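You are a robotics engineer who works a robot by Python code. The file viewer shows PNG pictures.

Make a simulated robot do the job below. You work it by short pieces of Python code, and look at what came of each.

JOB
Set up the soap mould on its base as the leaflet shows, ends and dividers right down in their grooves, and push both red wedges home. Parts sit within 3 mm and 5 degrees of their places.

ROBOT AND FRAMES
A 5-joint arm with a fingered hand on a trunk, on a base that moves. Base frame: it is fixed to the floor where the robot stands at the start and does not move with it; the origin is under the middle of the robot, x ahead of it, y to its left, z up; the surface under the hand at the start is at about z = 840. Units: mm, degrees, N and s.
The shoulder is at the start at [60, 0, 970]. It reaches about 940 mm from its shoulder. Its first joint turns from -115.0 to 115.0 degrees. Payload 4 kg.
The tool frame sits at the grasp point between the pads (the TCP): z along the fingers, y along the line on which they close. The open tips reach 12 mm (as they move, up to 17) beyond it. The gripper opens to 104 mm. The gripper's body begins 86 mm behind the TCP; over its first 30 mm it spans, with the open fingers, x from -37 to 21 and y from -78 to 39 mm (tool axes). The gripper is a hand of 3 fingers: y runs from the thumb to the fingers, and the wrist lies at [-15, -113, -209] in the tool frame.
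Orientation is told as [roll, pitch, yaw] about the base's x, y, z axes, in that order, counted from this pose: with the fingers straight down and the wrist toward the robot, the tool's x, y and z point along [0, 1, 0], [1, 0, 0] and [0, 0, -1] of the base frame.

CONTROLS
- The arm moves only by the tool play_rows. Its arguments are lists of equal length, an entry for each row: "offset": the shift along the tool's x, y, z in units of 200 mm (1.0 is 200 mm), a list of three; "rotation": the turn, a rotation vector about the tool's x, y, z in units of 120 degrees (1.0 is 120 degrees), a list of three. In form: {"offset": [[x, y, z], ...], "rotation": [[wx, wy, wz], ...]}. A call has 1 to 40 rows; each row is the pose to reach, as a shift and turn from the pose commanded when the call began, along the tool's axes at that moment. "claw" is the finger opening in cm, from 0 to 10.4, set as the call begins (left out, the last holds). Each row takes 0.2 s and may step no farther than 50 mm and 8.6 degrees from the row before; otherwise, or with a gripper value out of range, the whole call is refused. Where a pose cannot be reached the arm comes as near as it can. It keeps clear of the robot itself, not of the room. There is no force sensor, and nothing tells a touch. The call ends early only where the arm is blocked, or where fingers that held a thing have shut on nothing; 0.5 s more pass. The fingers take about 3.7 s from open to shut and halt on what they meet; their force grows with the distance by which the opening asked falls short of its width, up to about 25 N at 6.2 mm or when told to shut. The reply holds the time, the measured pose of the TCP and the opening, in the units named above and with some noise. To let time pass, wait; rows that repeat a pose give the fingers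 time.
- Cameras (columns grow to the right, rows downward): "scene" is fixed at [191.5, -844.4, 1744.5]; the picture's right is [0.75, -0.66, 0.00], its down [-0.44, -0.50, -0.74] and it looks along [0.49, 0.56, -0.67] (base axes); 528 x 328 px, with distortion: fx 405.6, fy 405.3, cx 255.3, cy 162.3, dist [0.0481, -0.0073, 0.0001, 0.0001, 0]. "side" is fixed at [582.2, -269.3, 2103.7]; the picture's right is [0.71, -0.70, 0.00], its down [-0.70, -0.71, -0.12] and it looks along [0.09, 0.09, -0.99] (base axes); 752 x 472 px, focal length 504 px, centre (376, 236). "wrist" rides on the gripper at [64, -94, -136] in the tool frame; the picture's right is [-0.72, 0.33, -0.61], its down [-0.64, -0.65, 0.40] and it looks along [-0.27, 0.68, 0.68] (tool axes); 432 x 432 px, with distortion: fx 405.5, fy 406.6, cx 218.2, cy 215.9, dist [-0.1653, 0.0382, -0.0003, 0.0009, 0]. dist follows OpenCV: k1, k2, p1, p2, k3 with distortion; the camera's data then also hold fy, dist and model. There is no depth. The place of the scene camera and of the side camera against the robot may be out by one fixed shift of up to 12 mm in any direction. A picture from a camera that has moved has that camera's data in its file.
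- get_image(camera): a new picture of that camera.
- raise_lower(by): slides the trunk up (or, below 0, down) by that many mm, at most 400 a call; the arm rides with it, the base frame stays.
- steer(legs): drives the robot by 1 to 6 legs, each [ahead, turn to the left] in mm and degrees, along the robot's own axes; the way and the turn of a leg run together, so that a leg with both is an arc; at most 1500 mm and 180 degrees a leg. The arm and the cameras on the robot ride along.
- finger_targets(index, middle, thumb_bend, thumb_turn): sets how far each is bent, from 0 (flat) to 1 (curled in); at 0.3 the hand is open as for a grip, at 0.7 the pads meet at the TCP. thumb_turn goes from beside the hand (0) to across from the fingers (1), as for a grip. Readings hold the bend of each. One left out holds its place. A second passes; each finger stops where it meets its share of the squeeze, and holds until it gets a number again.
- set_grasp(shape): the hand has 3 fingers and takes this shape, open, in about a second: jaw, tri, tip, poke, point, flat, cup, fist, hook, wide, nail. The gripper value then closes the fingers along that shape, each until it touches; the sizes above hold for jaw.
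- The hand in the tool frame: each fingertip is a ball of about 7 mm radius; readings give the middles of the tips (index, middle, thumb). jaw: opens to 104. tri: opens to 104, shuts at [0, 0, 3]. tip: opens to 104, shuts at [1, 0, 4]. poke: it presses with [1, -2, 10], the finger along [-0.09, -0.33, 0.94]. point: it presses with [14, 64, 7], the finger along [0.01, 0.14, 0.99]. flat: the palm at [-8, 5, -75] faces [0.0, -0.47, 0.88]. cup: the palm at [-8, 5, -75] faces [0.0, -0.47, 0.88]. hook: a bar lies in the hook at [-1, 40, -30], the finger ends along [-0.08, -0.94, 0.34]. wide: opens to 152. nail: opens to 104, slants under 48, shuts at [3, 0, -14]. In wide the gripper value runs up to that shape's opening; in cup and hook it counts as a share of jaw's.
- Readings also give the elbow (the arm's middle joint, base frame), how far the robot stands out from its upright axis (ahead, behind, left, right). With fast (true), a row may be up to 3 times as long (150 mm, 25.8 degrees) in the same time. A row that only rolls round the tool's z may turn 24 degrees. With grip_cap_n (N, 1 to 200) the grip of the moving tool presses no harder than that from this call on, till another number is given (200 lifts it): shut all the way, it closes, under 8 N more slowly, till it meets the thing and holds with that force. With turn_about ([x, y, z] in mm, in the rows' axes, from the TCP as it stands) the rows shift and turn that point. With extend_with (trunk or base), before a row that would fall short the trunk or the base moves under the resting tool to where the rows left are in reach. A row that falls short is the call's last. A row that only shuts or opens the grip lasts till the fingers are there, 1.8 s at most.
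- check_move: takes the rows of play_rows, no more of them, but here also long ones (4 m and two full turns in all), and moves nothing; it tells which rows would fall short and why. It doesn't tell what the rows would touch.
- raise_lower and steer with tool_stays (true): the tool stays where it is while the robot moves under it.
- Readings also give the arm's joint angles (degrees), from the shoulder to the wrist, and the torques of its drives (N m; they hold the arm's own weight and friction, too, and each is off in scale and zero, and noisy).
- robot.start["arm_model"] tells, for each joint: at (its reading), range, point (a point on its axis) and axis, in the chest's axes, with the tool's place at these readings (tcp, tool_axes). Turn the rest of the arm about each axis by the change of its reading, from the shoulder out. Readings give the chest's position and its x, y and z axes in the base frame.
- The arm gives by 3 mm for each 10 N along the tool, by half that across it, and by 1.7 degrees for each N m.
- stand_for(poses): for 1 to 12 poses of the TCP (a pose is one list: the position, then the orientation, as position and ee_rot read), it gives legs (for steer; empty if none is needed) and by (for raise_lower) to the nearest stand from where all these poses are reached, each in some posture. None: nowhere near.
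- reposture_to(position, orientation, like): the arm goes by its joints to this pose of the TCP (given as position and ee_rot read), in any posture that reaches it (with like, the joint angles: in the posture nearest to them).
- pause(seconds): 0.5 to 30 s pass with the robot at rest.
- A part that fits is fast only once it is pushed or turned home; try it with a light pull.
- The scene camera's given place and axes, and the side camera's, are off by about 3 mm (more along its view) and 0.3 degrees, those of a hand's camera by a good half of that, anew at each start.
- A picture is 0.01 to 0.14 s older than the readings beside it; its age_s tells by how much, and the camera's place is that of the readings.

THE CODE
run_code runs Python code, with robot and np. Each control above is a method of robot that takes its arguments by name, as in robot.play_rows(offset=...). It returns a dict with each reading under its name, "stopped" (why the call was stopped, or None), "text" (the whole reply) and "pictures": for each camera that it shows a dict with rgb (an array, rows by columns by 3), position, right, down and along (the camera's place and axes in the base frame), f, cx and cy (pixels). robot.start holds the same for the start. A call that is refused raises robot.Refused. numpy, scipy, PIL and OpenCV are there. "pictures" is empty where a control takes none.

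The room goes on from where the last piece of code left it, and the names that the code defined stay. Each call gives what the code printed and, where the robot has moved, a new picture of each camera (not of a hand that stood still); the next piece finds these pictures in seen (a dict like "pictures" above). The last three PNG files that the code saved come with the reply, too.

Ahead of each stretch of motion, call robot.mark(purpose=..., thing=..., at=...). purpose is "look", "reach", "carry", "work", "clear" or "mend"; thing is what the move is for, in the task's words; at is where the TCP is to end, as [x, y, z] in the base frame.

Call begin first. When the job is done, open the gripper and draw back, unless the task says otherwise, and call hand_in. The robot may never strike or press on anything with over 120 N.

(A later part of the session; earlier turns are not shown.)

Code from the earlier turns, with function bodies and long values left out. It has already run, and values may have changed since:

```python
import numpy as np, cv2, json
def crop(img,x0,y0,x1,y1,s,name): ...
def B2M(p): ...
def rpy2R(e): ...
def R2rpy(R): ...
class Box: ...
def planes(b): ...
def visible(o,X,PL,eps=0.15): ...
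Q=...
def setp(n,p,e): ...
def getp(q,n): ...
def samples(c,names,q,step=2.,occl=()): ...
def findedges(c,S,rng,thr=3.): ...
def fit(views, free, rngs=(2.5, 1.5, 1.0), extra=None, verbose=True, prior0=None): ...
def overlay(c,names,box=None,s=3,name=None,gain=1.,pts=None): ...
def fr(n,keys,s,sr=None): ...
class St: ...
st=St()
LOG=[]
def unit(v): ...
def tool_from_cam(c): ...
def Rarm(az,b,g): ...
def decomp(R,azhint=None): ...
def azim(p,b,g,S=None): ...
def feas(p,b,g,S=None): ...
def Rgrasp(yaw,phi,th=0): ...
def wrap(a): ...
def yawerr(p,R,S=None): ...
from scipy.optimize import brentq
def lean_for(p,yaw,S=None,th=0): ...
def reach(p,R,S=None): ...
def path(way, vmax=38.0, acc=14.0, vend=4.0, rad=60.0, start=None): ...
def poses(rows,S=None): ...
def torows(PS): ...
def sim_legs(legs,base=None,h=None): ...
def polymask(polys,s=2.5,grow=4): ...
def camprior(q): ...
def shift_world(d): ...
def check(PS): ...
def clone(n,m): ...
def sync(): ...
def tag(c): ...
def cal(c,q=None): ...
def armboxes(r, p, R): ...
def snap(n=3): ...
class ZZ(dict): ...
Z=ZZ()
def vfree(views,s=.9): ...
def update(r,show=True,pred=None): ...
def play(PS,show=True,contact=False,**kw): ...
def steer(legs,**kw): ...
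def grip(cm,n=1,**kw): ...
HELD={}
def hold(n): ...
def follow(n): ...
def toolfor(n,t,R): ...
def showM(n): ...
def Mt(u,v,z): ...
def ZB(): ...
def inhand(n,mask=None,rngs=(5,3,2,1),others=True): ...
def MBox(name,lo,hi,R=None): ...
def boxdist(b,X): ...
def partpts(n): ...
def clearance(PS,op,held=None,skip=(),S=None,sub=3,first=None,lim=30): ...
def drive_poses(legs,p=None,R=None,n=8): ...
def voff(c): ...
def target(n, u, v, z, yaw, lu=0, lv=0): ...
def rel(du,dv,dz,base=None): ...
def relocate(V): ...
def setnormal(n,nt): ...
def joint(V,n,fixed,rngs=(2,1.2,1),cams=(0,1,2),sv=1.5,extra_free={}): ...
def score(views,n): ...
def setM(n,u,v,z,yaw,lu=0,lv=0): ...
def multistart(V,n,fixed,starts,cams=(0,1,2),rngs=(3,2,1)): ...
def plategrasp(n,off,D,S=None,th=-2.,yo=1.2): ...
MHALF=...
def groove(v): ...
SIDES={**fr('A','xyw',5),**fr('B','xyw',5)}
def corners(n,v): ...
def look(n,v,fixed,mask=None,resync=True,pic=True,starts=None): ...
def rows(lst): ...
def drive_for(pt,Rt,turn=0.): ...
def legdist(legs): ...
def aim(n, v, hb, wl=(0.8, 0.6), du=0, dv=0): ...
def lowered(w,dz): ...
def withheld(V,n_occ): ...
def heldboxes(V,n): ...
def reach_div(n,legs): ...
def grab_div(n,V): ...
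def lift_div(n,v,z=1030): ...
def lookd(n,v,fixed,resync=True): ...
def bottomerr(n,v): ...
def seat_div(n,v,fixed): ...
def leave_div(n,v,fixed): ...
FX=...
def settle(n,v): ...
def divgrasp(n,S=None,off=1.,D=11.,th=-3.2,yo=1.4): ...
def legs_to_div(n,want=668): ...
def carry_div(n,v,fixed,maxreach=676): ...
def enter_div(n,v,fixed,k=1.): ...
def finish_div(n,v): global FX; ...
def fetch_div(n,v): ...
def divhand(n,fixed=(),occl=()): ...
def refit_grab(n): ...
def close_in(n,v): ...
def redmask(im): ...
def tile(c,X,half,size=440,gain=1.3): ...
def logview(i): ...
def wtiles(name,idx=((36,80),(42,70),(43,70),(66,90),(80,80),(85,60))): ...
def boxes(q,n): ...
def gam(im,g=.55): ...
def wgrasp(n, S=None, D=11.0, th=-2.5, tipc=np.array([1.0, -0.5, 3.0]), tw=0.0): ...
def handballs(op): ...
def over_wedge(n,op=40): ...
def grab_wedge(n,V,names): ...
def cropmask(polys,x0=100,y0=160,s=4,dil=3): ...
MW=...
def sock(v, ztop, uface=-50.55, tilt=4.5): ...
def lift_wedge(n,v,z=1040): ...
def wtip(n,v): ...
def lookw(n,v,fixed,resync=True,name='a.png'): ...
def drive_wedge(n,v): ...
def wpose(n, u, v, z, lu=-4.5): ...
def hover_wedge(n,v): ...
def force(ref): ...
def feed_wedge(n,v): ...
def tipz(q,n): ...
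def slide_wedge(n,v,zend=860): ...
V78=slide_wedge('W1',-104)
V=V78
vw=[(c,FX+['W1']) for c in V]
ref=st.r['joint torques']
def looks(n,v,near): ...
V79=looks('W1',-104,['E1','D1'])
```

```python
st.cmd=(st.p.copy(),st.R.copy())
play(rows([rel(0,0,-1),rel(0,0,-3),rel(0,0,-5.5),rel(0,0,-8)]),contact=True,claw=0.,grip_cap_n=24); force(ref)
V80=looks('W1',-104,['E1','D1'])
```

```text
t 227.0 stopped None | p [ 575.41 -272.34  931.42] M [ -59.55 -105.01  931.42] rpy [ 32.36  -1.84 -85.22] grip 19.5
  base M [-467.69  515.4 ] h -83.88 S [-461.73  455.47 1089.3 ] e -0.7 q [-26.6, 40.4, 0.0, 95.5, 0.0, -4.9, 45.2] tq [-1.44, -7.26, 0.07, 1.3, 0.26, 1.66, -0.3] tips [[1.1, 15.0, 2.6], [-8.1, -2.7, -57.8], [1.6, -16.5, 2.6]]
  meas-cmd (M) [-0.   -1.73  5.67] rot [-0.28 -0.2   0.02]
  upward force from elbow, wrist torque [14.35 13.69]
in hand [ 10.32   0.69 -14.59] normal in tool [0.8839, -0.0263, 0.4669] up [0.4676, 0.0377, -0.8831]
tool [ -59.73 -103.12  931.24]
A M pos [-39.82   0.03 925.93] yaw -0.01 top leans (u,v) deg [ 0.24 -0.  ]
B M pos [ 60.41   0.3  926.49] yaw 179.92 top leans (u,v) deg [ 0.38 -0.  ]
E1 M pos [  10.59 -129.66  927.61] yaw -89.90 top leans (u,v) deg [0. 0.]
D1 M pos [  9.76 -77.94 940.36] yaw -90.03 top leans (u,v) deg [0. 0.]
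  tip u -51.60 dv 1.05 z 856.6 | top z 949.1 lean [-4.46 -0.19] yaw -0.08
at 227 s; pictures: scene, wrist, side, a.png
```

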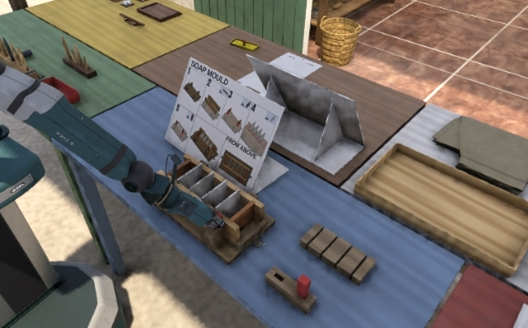

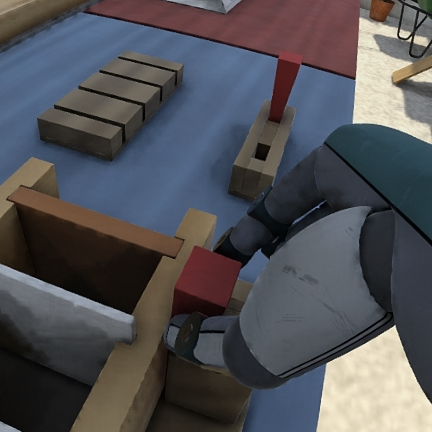

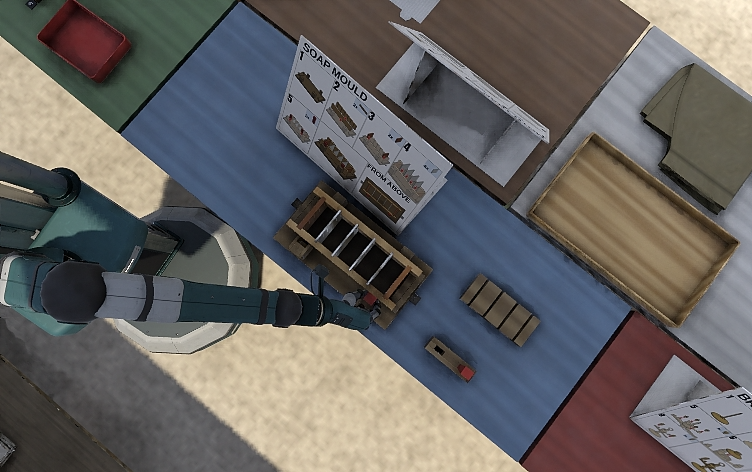

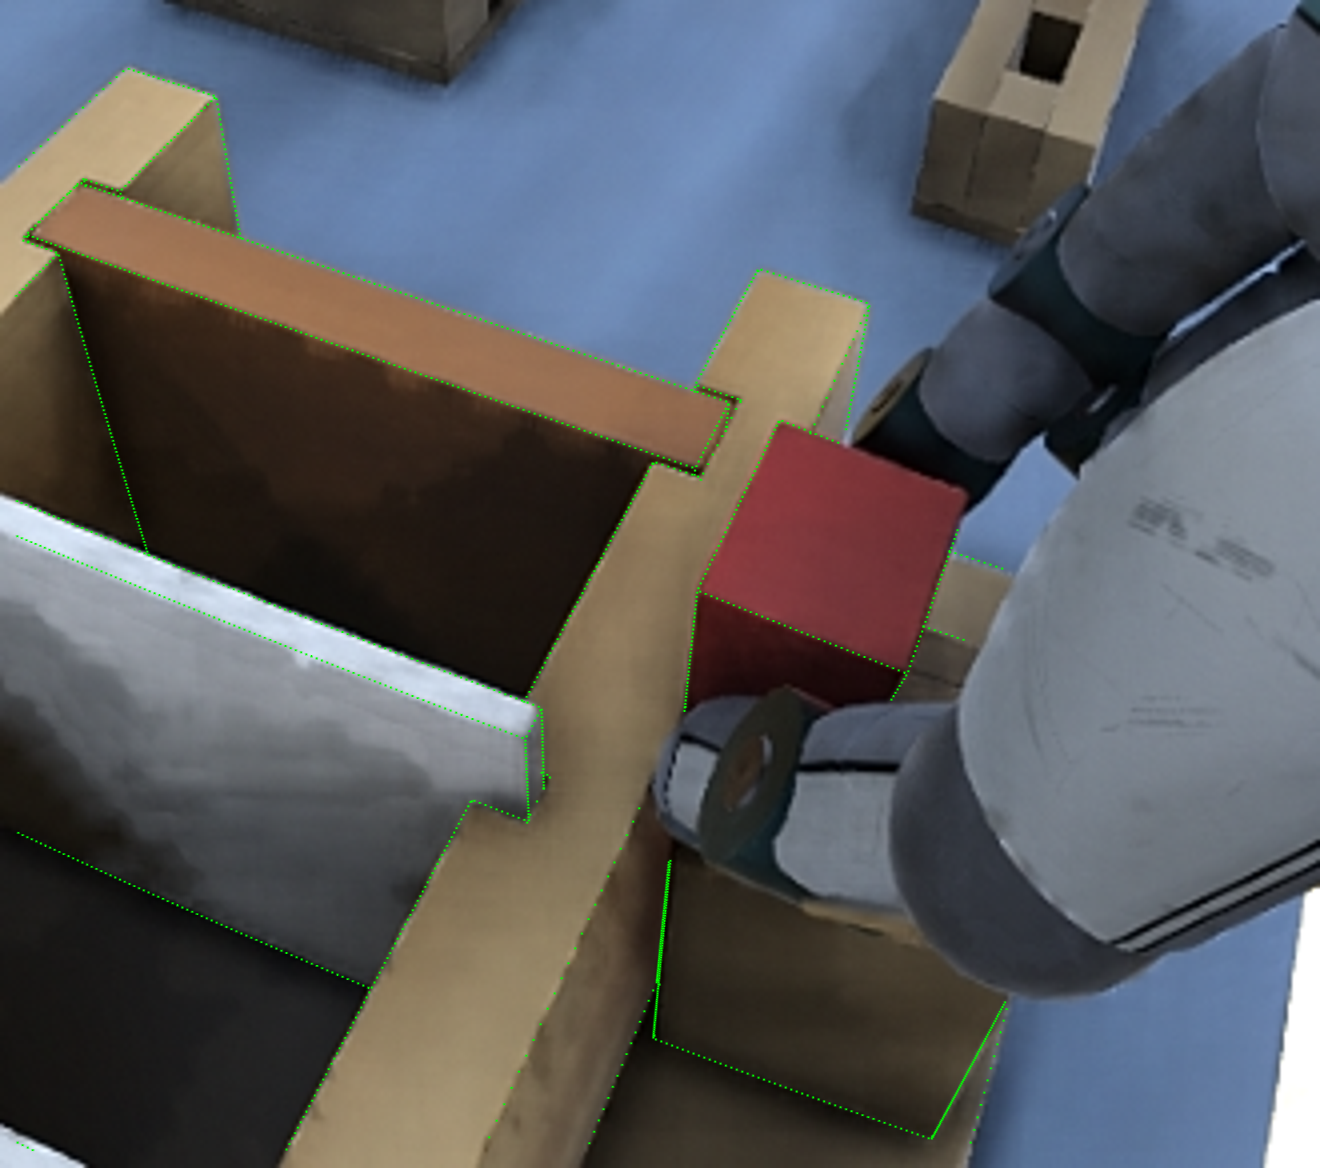

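```python
st.cmd=(st.p.copy(),st.R.copy()); ref0=[.7,-18.5,.2,-5.5,.26,-.68,.04]
robot.mark(purpose='work',thing='red wedge',at=rel(0,0,3)[0].tolist())
play(rows([rel(0,0,3),rel(0,0,7),rel(0,0,11),rel(0,0,13.5)]),contact=True); force(ref0)
HELD['W1']=(HELD['W1'][0]+[-1,0,1.2],HELD['W1'][1])
V81=looks('W1',-104,['E1','D1'])
```

```text
t 228.0 stopped None | p [ 576.83 -272.28  932.79] M [ -58.14 -105.12  932.79] rpy [ 31.98  -1.41 -85.21] grip 18.5
  base M [-466.12  515.07] h -83.87 S [-459.66  455.44 1089.4 ] e 0.1 q [-26.6, 39.9, 0.0, 95.4, 0.0, -3.7, 45.1] tq [-0.02, -19.01, 0.17, -6.04, 0.25, -0.95, 0.13] tips [[1.1, 15.0, 2.6], [-8.1, -2.7, -57.8], [-0.2, -17.3, 2.9]]
  meas-cmd (M) [  1.58  -2.   -11.95] rot [ 0.44  0.37 -0.06]
  upward force from elbow, wrist torque [-1.21 -1.6 ]
in hand [  9.44   0.15 -14.27] normal in tool [0.8836, -0.027, 0.4674] up [0.4682, 0.0335, -0.883]
tool [ -59.31 -103.07  932.44]
A M pos [-39.73   0.22 925.93] yaw -0.05 top leans (u,v) deg [ 0.23 -0.  ]
B M pos [ 60.47   0.25 926.49] yaw 179.95 top leans (u,v) deg [ 0.43 -0.  ]
E1 M pos [  10.35 -129.61  927.61] yaw -90.01 top leans (u,v) deg [0. 0.]
D1 M pos [  9.81 -77.82 940.36] yaw -90.23 top leans (u,v) deg [0. 0.]
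  tip u -52.29 dv 1.82 z 857.0 | top z 949.5 lean [-4.05 -0.39] yaw -0.07
at 228 s; pictures: scene, wrist, side, a.png
```

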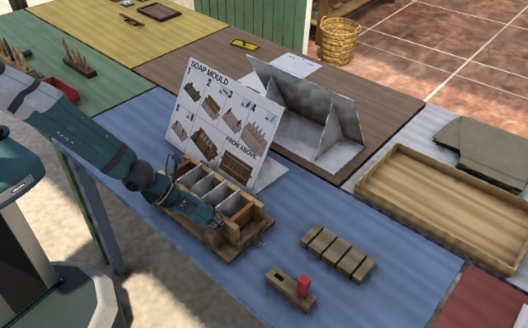

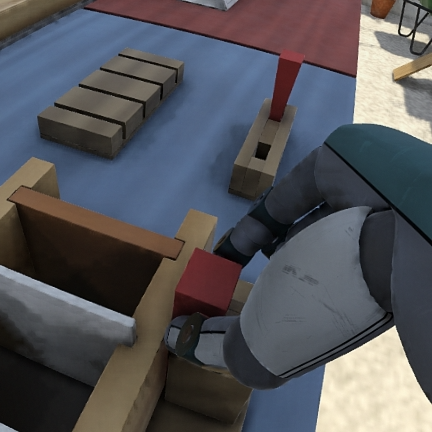

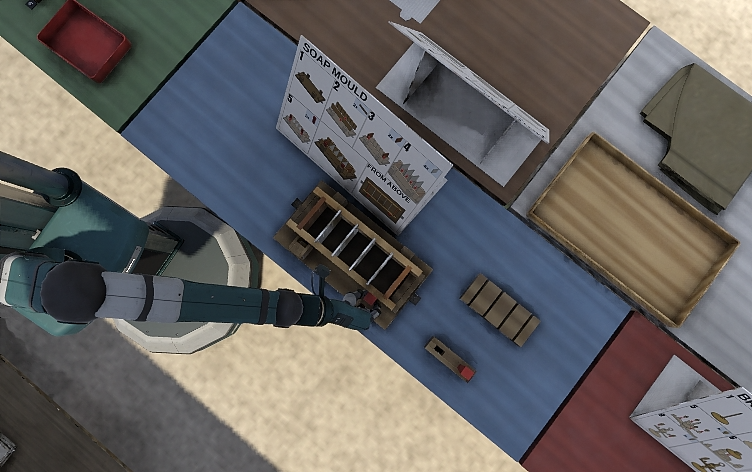

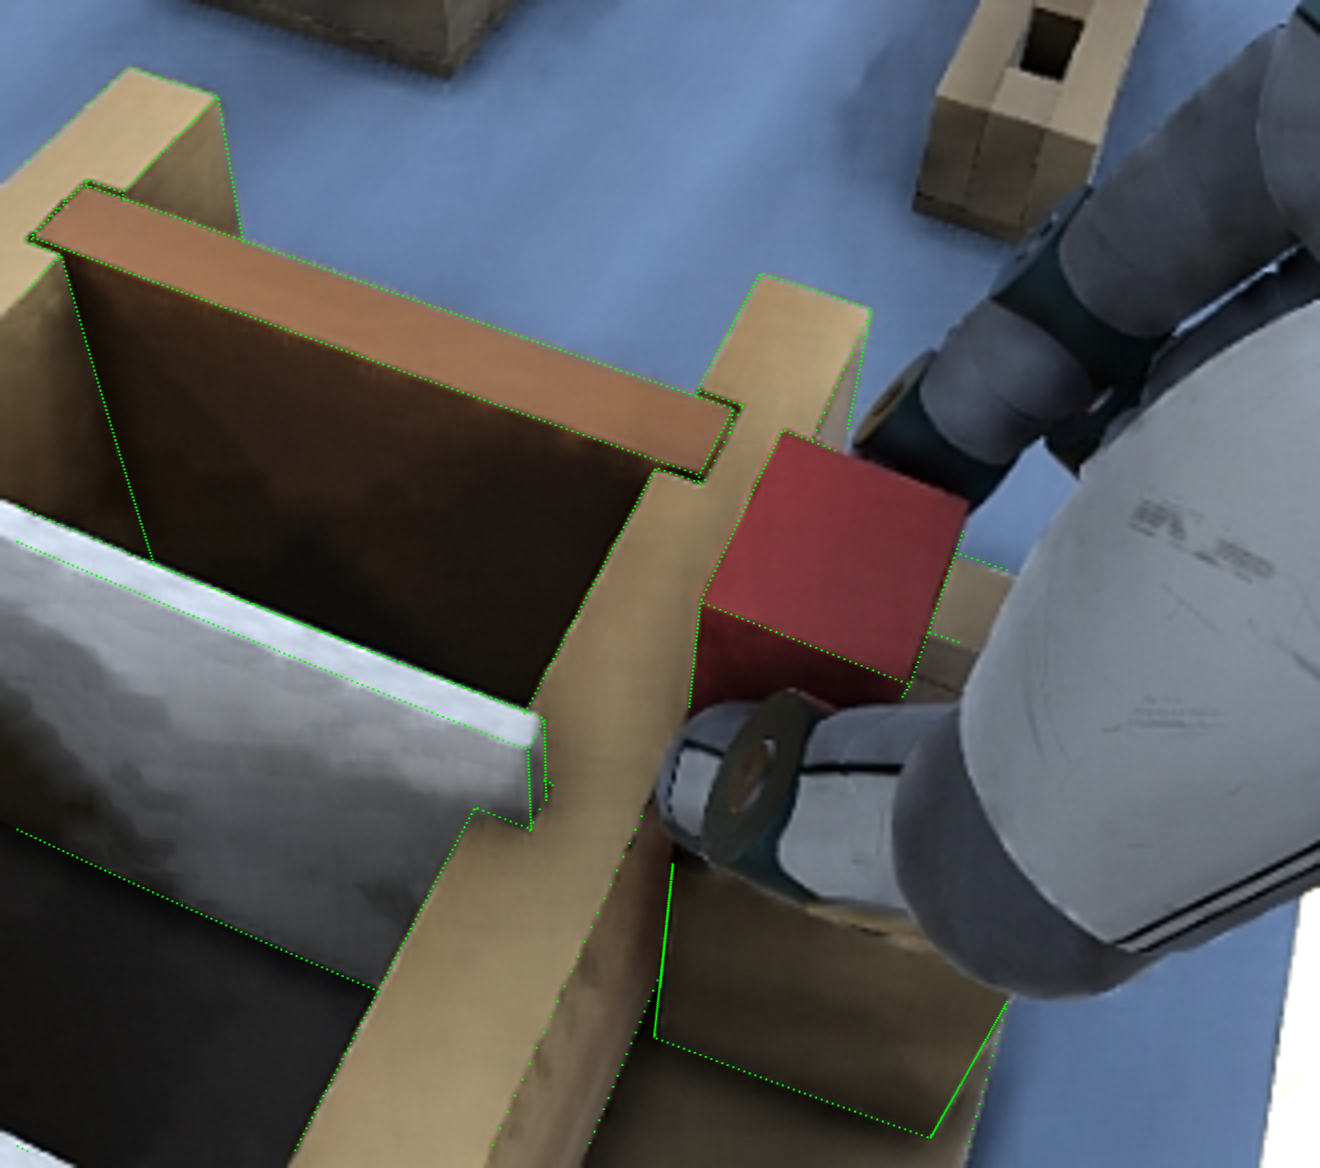

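```python
bm=np.array([B2M(np.r_[r['robot x, y, heading'][:2],0])[:2] for r,w in LOG]); print('farthest left so far',bm[bm[:,1].argmax()])
st.cmd=(st.p.copy(),st.R.copy())
robot.mark(purpose='clear',thing='red wedge',at=rel(-2,0,58)[0].tolist())
res=clearance([st.cmd],40,skip=('W1',)); assert min(x[0] for x in res.values())>1.5
grip(4.0,show=False)
PS=poses(path([rel(-2,0,58)],vmax=24,acc=10)); clearance(PS,40); play(PS)
V82=snap(); V82[2]['mask']=MHALF; FXW=FX+['W1']
vw=[(c,FXW) for c in V82]; fit(vw,vfree(vw,1.5),(2,1),verbose=False,prior0=Z); fit(vw,{**SIDES,**fr('W1','xyzrpw',1,.3),**vfree(vw,1.5)},(1.2,.8),verbose=False,prior0=Z); wtip('W1',-104); showM('A')
overlay(V82[2],FXW,(0,140,330,432),4,'b.png',1.3)
for d in(150,180,210,240):
    b,h,S=sim_legs([[d,0]]); p,R,f=wgrasp('W2',S); t,Rn=getp(Q,'W2'); HELD['W2']=(R.T@(t-p),R.T@Rn)
    pt,Rt=toolfor('W2',*sock(104,960)); d2=brentq(lambda d:yawerr(pt,Rt,sim_legs([[d,0]])[2]),-700,700); b2,_,S2=sim_legs([[d2,0]]); print(d,f,reach(p,R,S),d2,B2M(np.r_[b2,0])[:2],reach(pt,Rt,S2))
```

```text
farthest left so far [-488.68  833.89]
clearance {'hand-M': (13.3, 1), 'hand-A': (2.2, 1), 'hand-E1': (13.4, 1), 'hand-D1': (11.4, 1)} rows 1 max reach 519
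clearance {'hand-M': (15.1, 1), 'hand-A': (3.6, 1), 'hand-E1': (14.2, 1), 'hand-D1': (11.5, 1), 'hand-W1': (5.9, 1)} rows 5 max reach 523
t 230.9 stopped None | p [ 574.01 -273.02  992.78] M [ -61.03 -105.54  992.78] rpy [ 32.01  -1.39 -85.28] grip 41.6
  base M [-466.07  515.06] h -83.88 S [-460.95  454.59 1089.6 ] e -2.2 q [-26.4, 33.9, 0.0, 94.5, 0.0, 3.1, 45.0] tq [0.56, -17.34, 0.12, -5.79, 0.29, -0.58, 0.04] tips [[0.2, 27.0, 3.5], [-9.2, -4.1, -47.2], [0.3, -28.0, 3.2]]
  meas-cmd (M) [ 0.28 -2.47  2.34] rot [ 0.02 -0.04  0.06]
  tip u -53.04 dv 1.27 z 857.2 | top z 949.8 lean [-3.93 -0.37] yaw -0.03
A M pos [-39.71  -0.89 925.93] yaw -0.04 top leans (u,v) deg [ 0.23 -0.  ]
150 24.674077337888765 637.3798245173809 -292.17922155210624 [-497.23  805.58] 610.6224915297391
180 25.565956722738356 608.1206582885178 -269.7680952403995 [-494.84  783.29] 588.8949661058339
210 26.545259420820802 578.8607409748485 -247.00175078519976 [-492.41  760.66] 566.807450836599
240 27.626024321907796 549.5924148772915 -223.87278440351355 [-489.94  737.66] 544.3448004834859
at 231 s; pictures: scene, wrist, side, b.png
```

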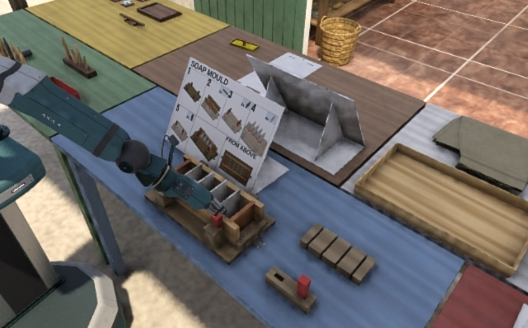

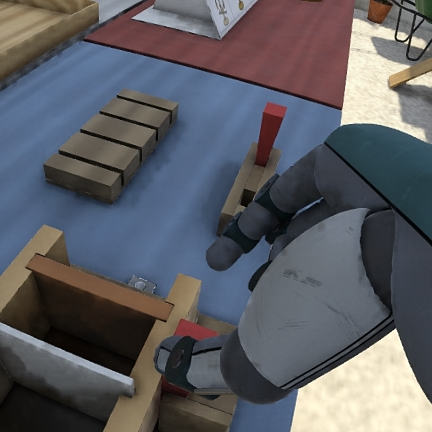

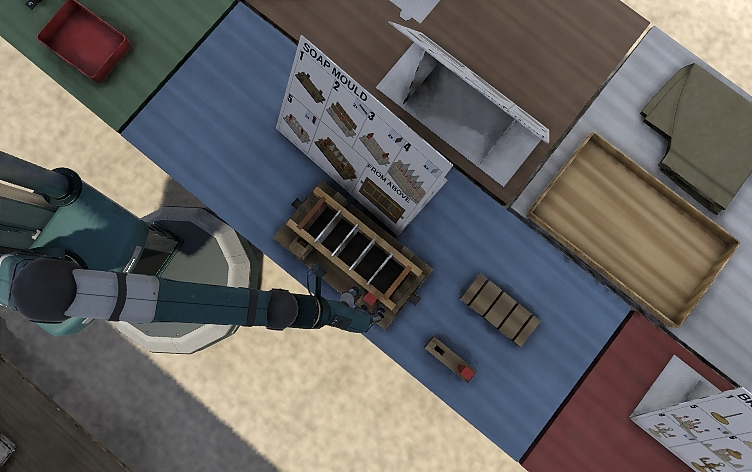

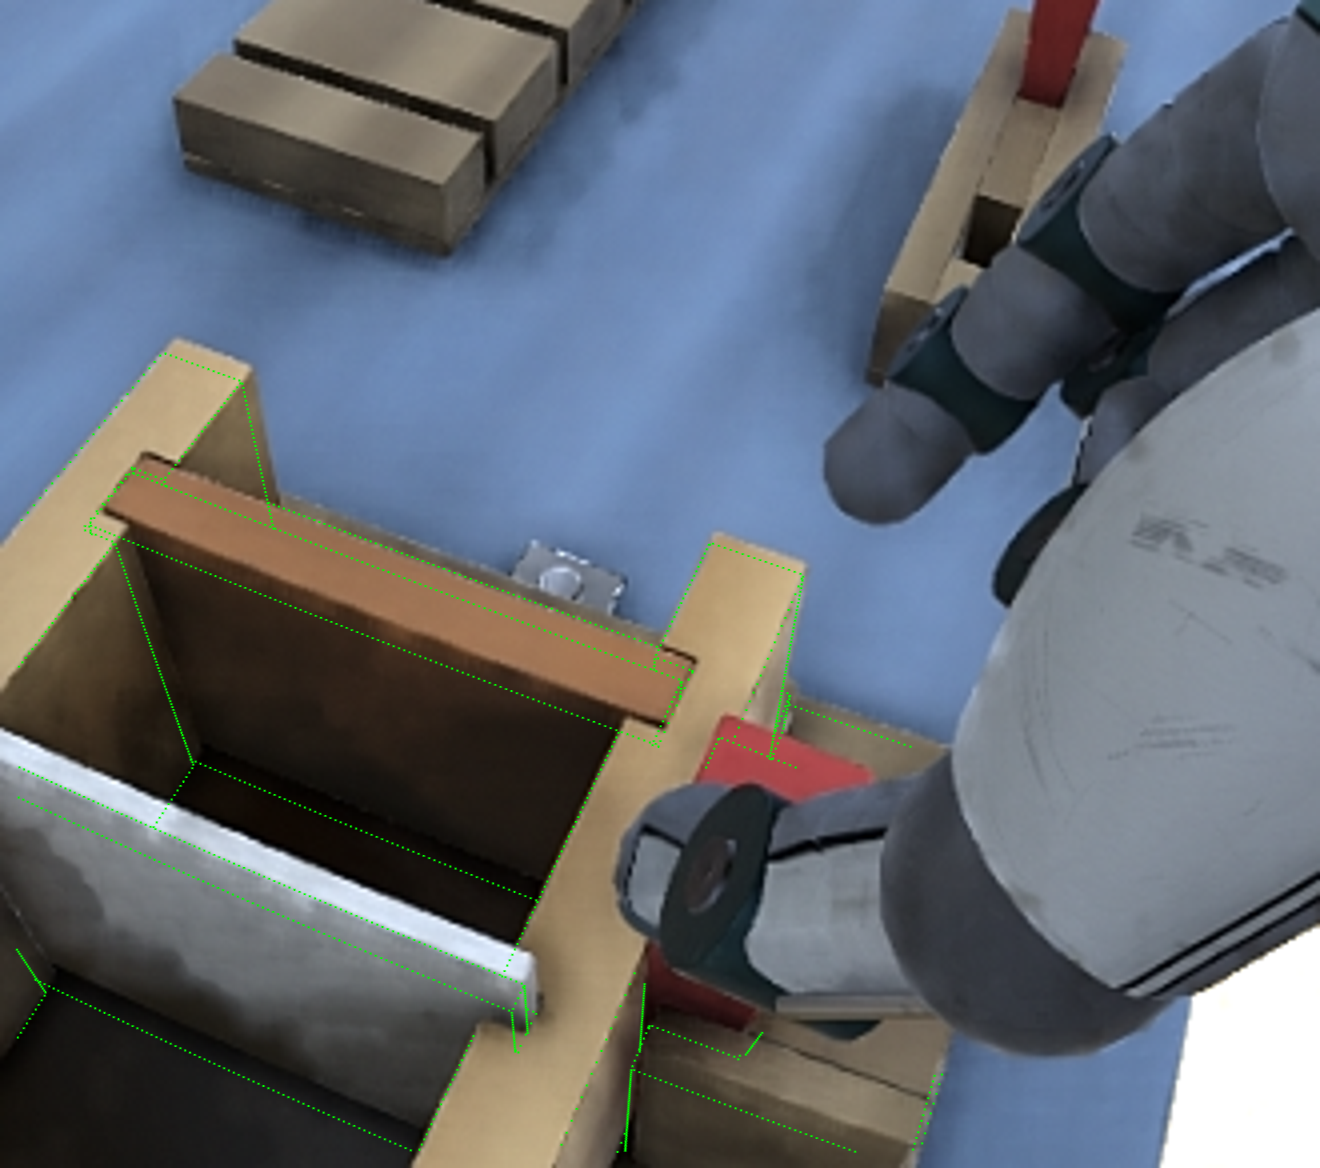

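```python
setM('A',-39.75,.1,925.93,-.03); setM('B',60.42,.25,926.49,179.93); setM('W1',-58.85,-103.1,949.3,0,-4.4,-.2)
w=V82[2]
for k,o in zip('xyz',(-.5,2.3,-1.8)): Q[w['id']+'.'+k]=o
vw=[(c,FXW) for c in V82]; fit(vw,vfree(vw,2.5),(2.5,1.5,1),verbose=False,prior0=Z); fit(vw,{**SIDES,**fr('W1','xyzrpw',1,.3),**vfree(vw,2.5)},(1.2,.8),prior0=Z); wtip('W1',-104); showM('A')
overlay(V82[2],FXW,(0,140,330,432),3.5,'b.png',1.3)
legs=[[175,0]]; PS,SS=drive_poses(legs); res=clearance(PS,42,S=SS,lim=50); assert min([v[0] for v in res.values()]+[99])>15 and legdist([[0,0]]+legs)>345
p,R,f=wgrasp('W2',sim_legs(legs)[2]); robot.mark(purpose='reach',thing='red wedge',at=p.tolist()); steer(legs)
V83=over_wedge('W2',42); overlay(V83[2],['W2'],(100,160,400,432),4,'a.png',1.1);
```

```text
A.x=583.05(0.09) A.y=-165.37(0.15) A.w=6.49(0.04) B.x=682.46(0.10) B.y=-154.03(0.12) B.w=-173.52(0.05) W1.x=576.18(0.20) W1.y=-270.83(0.37) W1.z=949.19(0.67) W1.r=0.19(0.28) W1.p=-4.59(0.17) W1.w=6.53(0.28) v118.x=-0.22(0.09) v118.y=1.92(0.09) v118.z=-2.64(0.21)
n,med|r| [(1648, 0.19), (619, 0.19), (622, 0.21)]
  tip u -51.20 dv 0.71 z 856.7 | top z 949.2 lean [-4.58 -0.19] yaw 0.01
A M pos [-39.83   0.39 925.93] yaw -0.02 top leans (u,v) deg [0. 0.]
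clearance {'hand-D1': (46.5, 1), 'hand-W1': (34.6, 1)} rows 8 max reach 525
t 232.7 stopped None | p [ 615.01 -441.96  991.09] M [ -39.47 -278.03  991.09] rpy [ 32.07  -1.34 -85.13] grip 41.6
  base M [-447.25  341.05] h -83.68 S [-441.8   280.67 1089.5 ] e -2.0 q [-26.4, 34.0, 0.0, 94.5, 0.0, 3.1, 45.0] tq [0.74, -17.41, 0.07, -5.73, 0.29, -0.63, 0.06] tips [[0.2, 27.0, 3.5], [-9.2, -4.1, -47.2], [0.3, -28.0, 3.2]]
lean 25.497291433293412 612.5905083731179
clearance {'hand-W2': (20.3, 9)} rows 9 max reach 615
t 234.8 stopped None | p [ 613.39 -545.17  961.06] M [ -52.79 -380.4   961.06] rpy [ 25.4   -1.91 -84.29] grip 41.6
  base M [-447.26  341.36] h -83.69 S [-440.84  281.63 1089.5 ] e -0.3 q [-21.6, 50.0, 0.0, 68.9, 0.0, 15.7, 37.1] tq [1.15, -21.08, 0.15, -6.02, 0.25, -0.68, 0.07] tips [[0.2, 27.0, 3.5], [-9.2, -4.1, -47.2], [0.3, -28.0, 3.2]]
  meas-cmd (M) [-0.64  0.5   0.14] rot [-0.11  0.11  0.05]
at 235 s; pictures: scene, wrist, side, b.png, a.png
```

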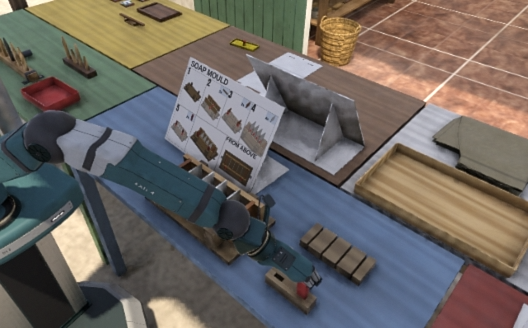

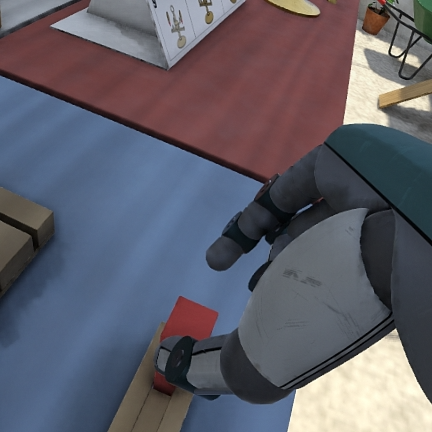

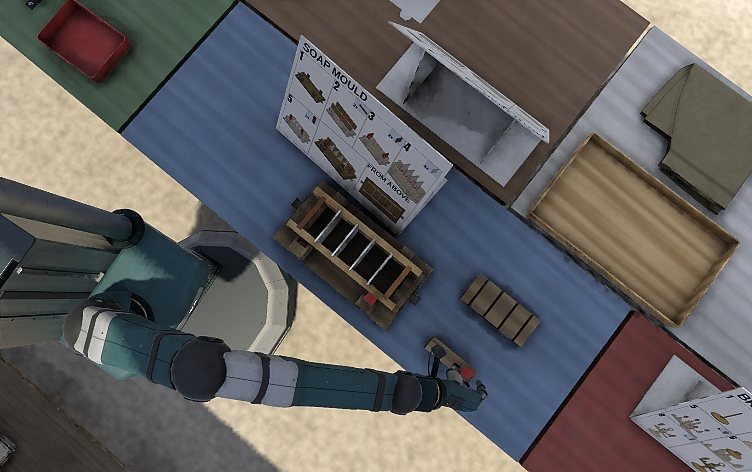

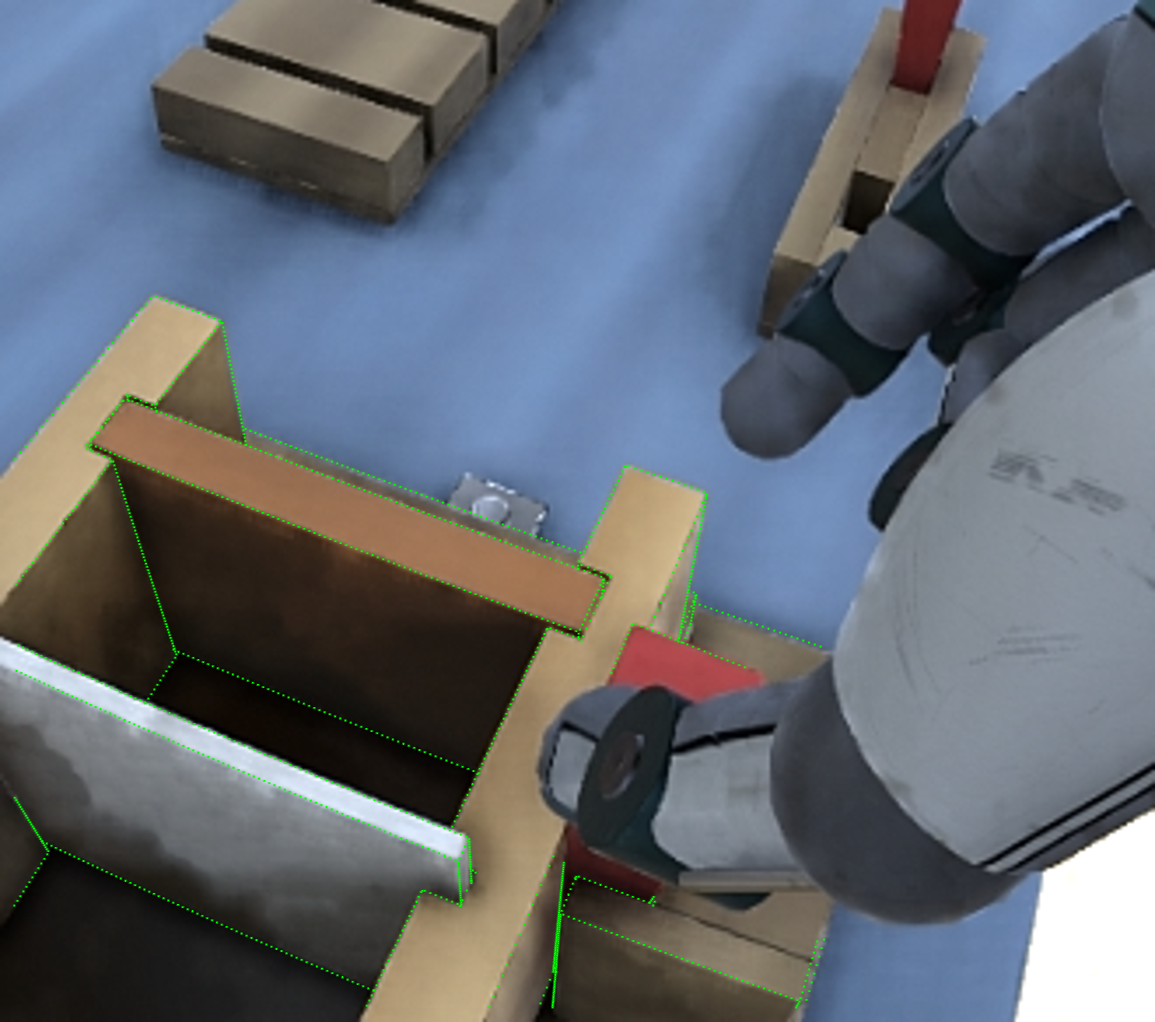

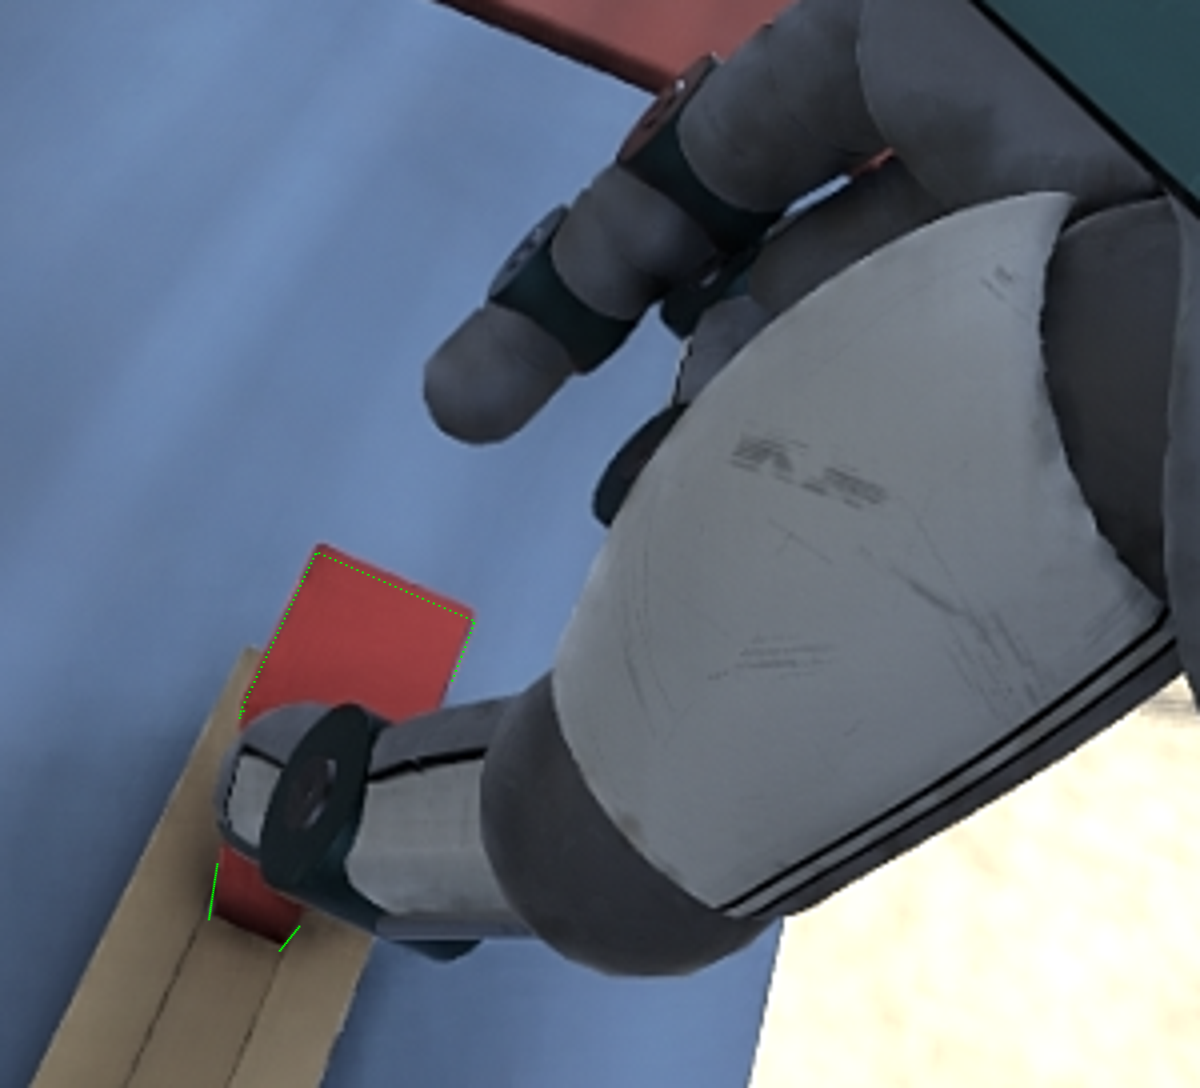

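```python
wgrasp.__defaults__=(None,12.5,-2.,np.array([.2,-.8,3.6]),0.)
V84=grab_wedge('W2',V83,['W2'])
n='W2'; w=V84[2]; w['mask']=MW
fit([(w,['W2'])],fr('W2','xyzrpw',2,1),(4,3,2,1,.8)); hold('W2'); showM('W2'); overlay(w,['W2'],(100,160,400,432),4,'a.png',1.1);
```

```text
v119.x=-0.34(0.10) v119.y=0.85(0.44) v119.z=-0.78(0.68)
n,med|r| [(46, 0.15)]
clearance {'hand-W2': (8.0, 4)} rows 4 max reach 613
t 237.8 stopped None | p [ 613.19 -545.43  929.86] M [ -53.02 -380.63  929.86] rpy [ 25.55  -1.79 -84.49] grip 20.7
  base M [-447.26  341.36] h -83.69 S [-441.05  281.52 1089.5 ] e -0.6 q [-21.6, 52.8, 0.0, 69.2, 0.0, 12.6, 37.1] tq [0.8, -21.26, 0.19, -6.07, 0.25, -0.64, 0.03] tips [[0.6, 16.8, 3.8], [-9.0, -3.9, -51.2], [0.2, -17.2, 2.1]]
  meas-cmd (M) [-0.49  0.24  1.63] rot [ 0.01 -0.15 -0.14]
W2.x=615.60(0.08) W2.y=-545.68(0.37) W2.z=938.48(0.54) W2.r=0.17(0.45) W2.p=0.16(0.22) W2.w=6.99(0.37)
n,med|r| [(77, 0.13)]
in hand [ 5.85  0.76 -6.74] normal in tool [0.9011, -0.0259, 0.4328] up [0.4335, 0.0342, -0.9005]
W2 M pos [ -50.65 -381.16  938.48] yaw 0.48 top leans (u,v) deg [ 0.16 -0.17]
at 238 s; pictures: scene, wrist, side, a.png
```

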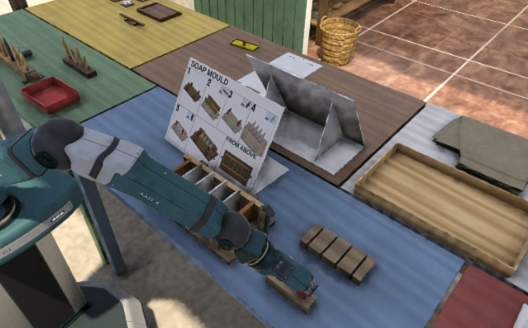

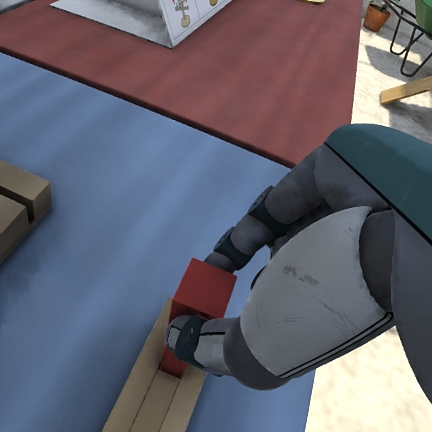

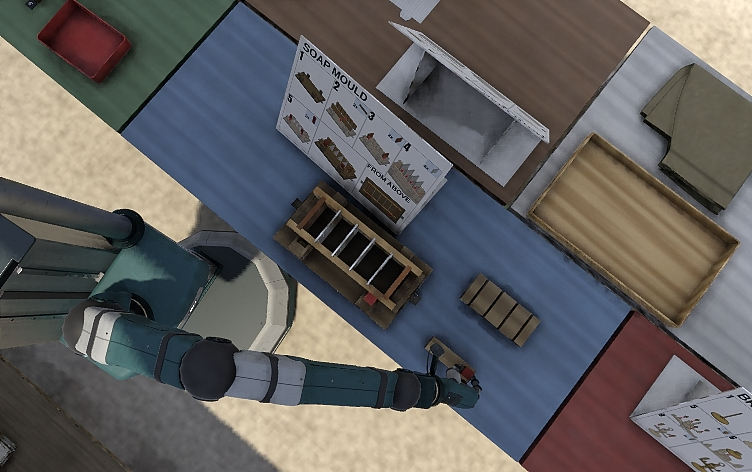

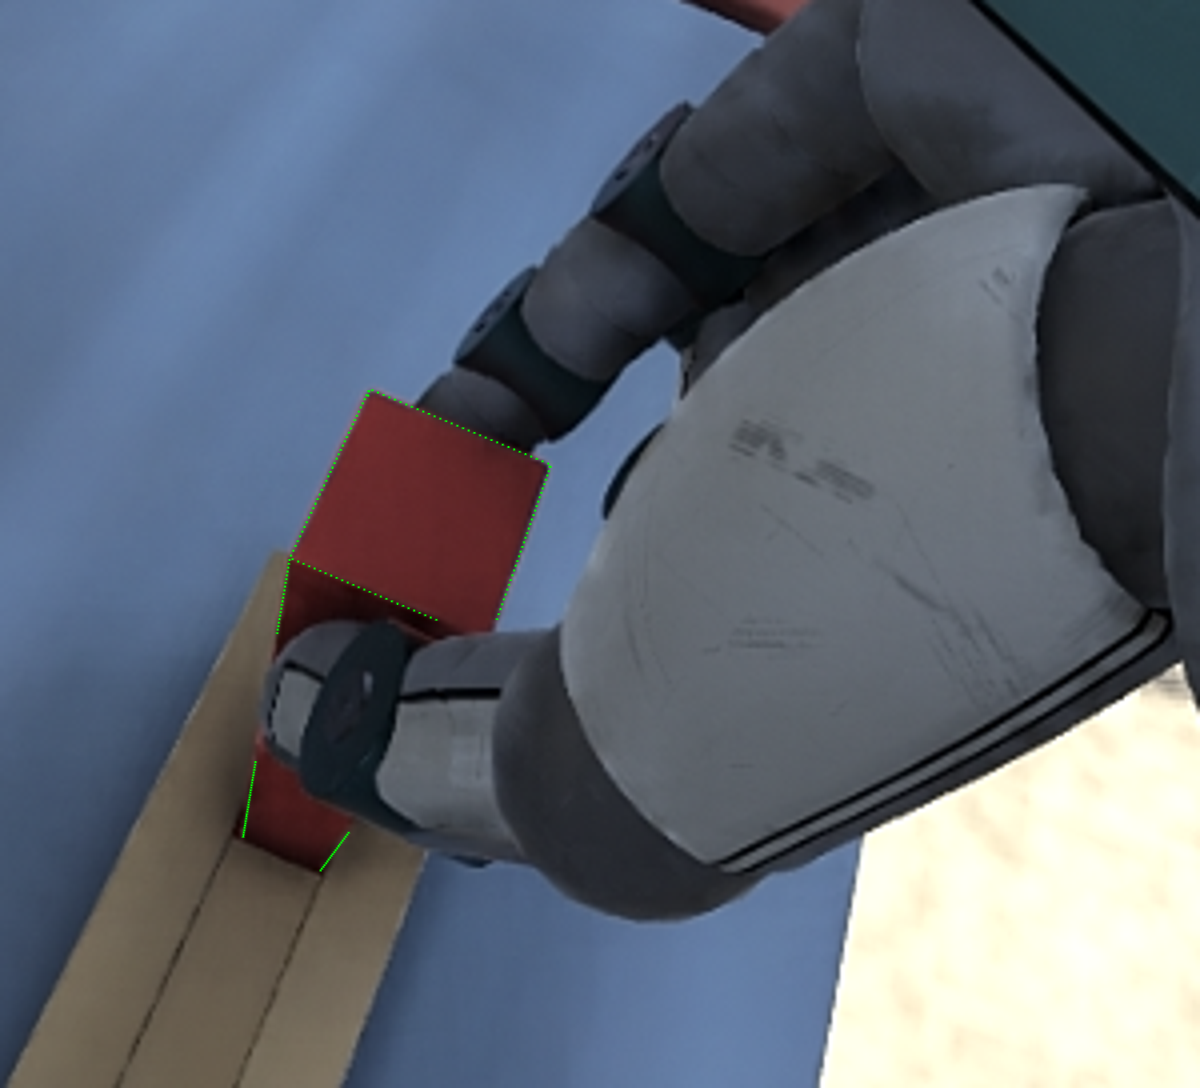

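```python
V85=lift_wedge('W2',104,1058)
fit([(V85[2],['W2'])],fr('W2','xyzrpw',1,1),(2,1.2,.8)); hold('W2'); s_=score([(V85[2],['W2'])],'W2'); print(s_); assert s_[0]>.5*s_[1]
overlay(V85[2],['W2'],(130,230,260,410),5,'b.png',1.1)
FX=FXW
V86=drive_wedge('W2',104)
```

```text
drive -467.9862690447887 [ -11.66 -360.83 1058.  ]
clearance {} rows 11 max reach 623
t 240.3 stopped None | p [ 651.96 -521.16 1058.13] M [ -11.74 -360.92 1058.13] rpy [ 29.98  -1.9  -84.96] grip 20.0
  base M [-447.36  341.42] h -83.69 S [-440.59  281.88 1088.8 ] e 0.3 q [-24.9, 43.8, 0.0, 65.3, 0.0, 23.1, 42.5] tq [0.85, -20.49, 0.2, -6.75, 0.28, -0.61, 0.1] tips [[0.6, 16.8, 3.8], [-8.7, -3.0, -59.4], [-0.3, -17.5, 2.8]]
  meas-cmd (M) [-0.23 -0.24  0.35] rot [-0.05  0.23  0.15]
W2.x=653.82(0.09) W2.y=-521.59(0.30) W2.z=1066.64(0.43) W2.r=-0.69(0.20) W2.p=-4.51(0.08) W2.w=7.17(0.36)
n,med|r| [(105, 0.1)]
in hand [ 5.81  0.87 -6.44] normal in tool [0.9028, -0.0344, 0.4286] up [0.4295, 0.0238, -0.9028]
(np.float64(94.8), 105)
[[np.float64(-479.4961540904483), 0.0]] [-500.05  818.01    0.  ] -83.69099885503489 reach 620.2632871536767
clearance {'W2-A': (47.8, 8), 'W2-E1': (47.4, 8), 'W2-W1': (28.6, 10), 'W2-D1': (33.4, 10), 'W2-D2': (33.6, 11), 'W2-D3': (34.0, 13), 'W2-D4': (34.8, 15)} rows 16 max reach 624
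leg 359.9544856540687
t 243.4 stopped None | p [ 546.17  -53.17 1058.22] M [ -63.74  116.06 1058.22] rpy [ 30.08  -2.03 -84.86] grip 20.1
  base M [-501.73  816.11] h -83.67 S [-493.94  757.18 1089.6 ] e 2.0 q [-24.9, 43.8, 0.0, 65.3, 0.0, 23.1, 42.5] tq [1.09, -20.26, 0.19, -6.53, 0.27, -0.67, 0.05] tips [[0.6, 16.8, 3.8], [-8.7, -3.0, -59.4], [2.2, -17.8, 3.3]]
v122.x=-0.45(0.05) v122.y=0.99(0.06) v122.z=-1.70(0.11)
n,med|r| [(955, 0.24)]
in hand [ 6.5   0.82 -6.68] normal in tool [0.9082, -0.016, 0.4182] up [0.4185, 0.0431, -0.9072]
  tip u -53.21 dv 13.06 z 973.2 | top z 1065.6 lean [-5.31 -0.32] yaw -0.27
at 243 s; pictures: scene, wrist, side, b.png, a.png
```

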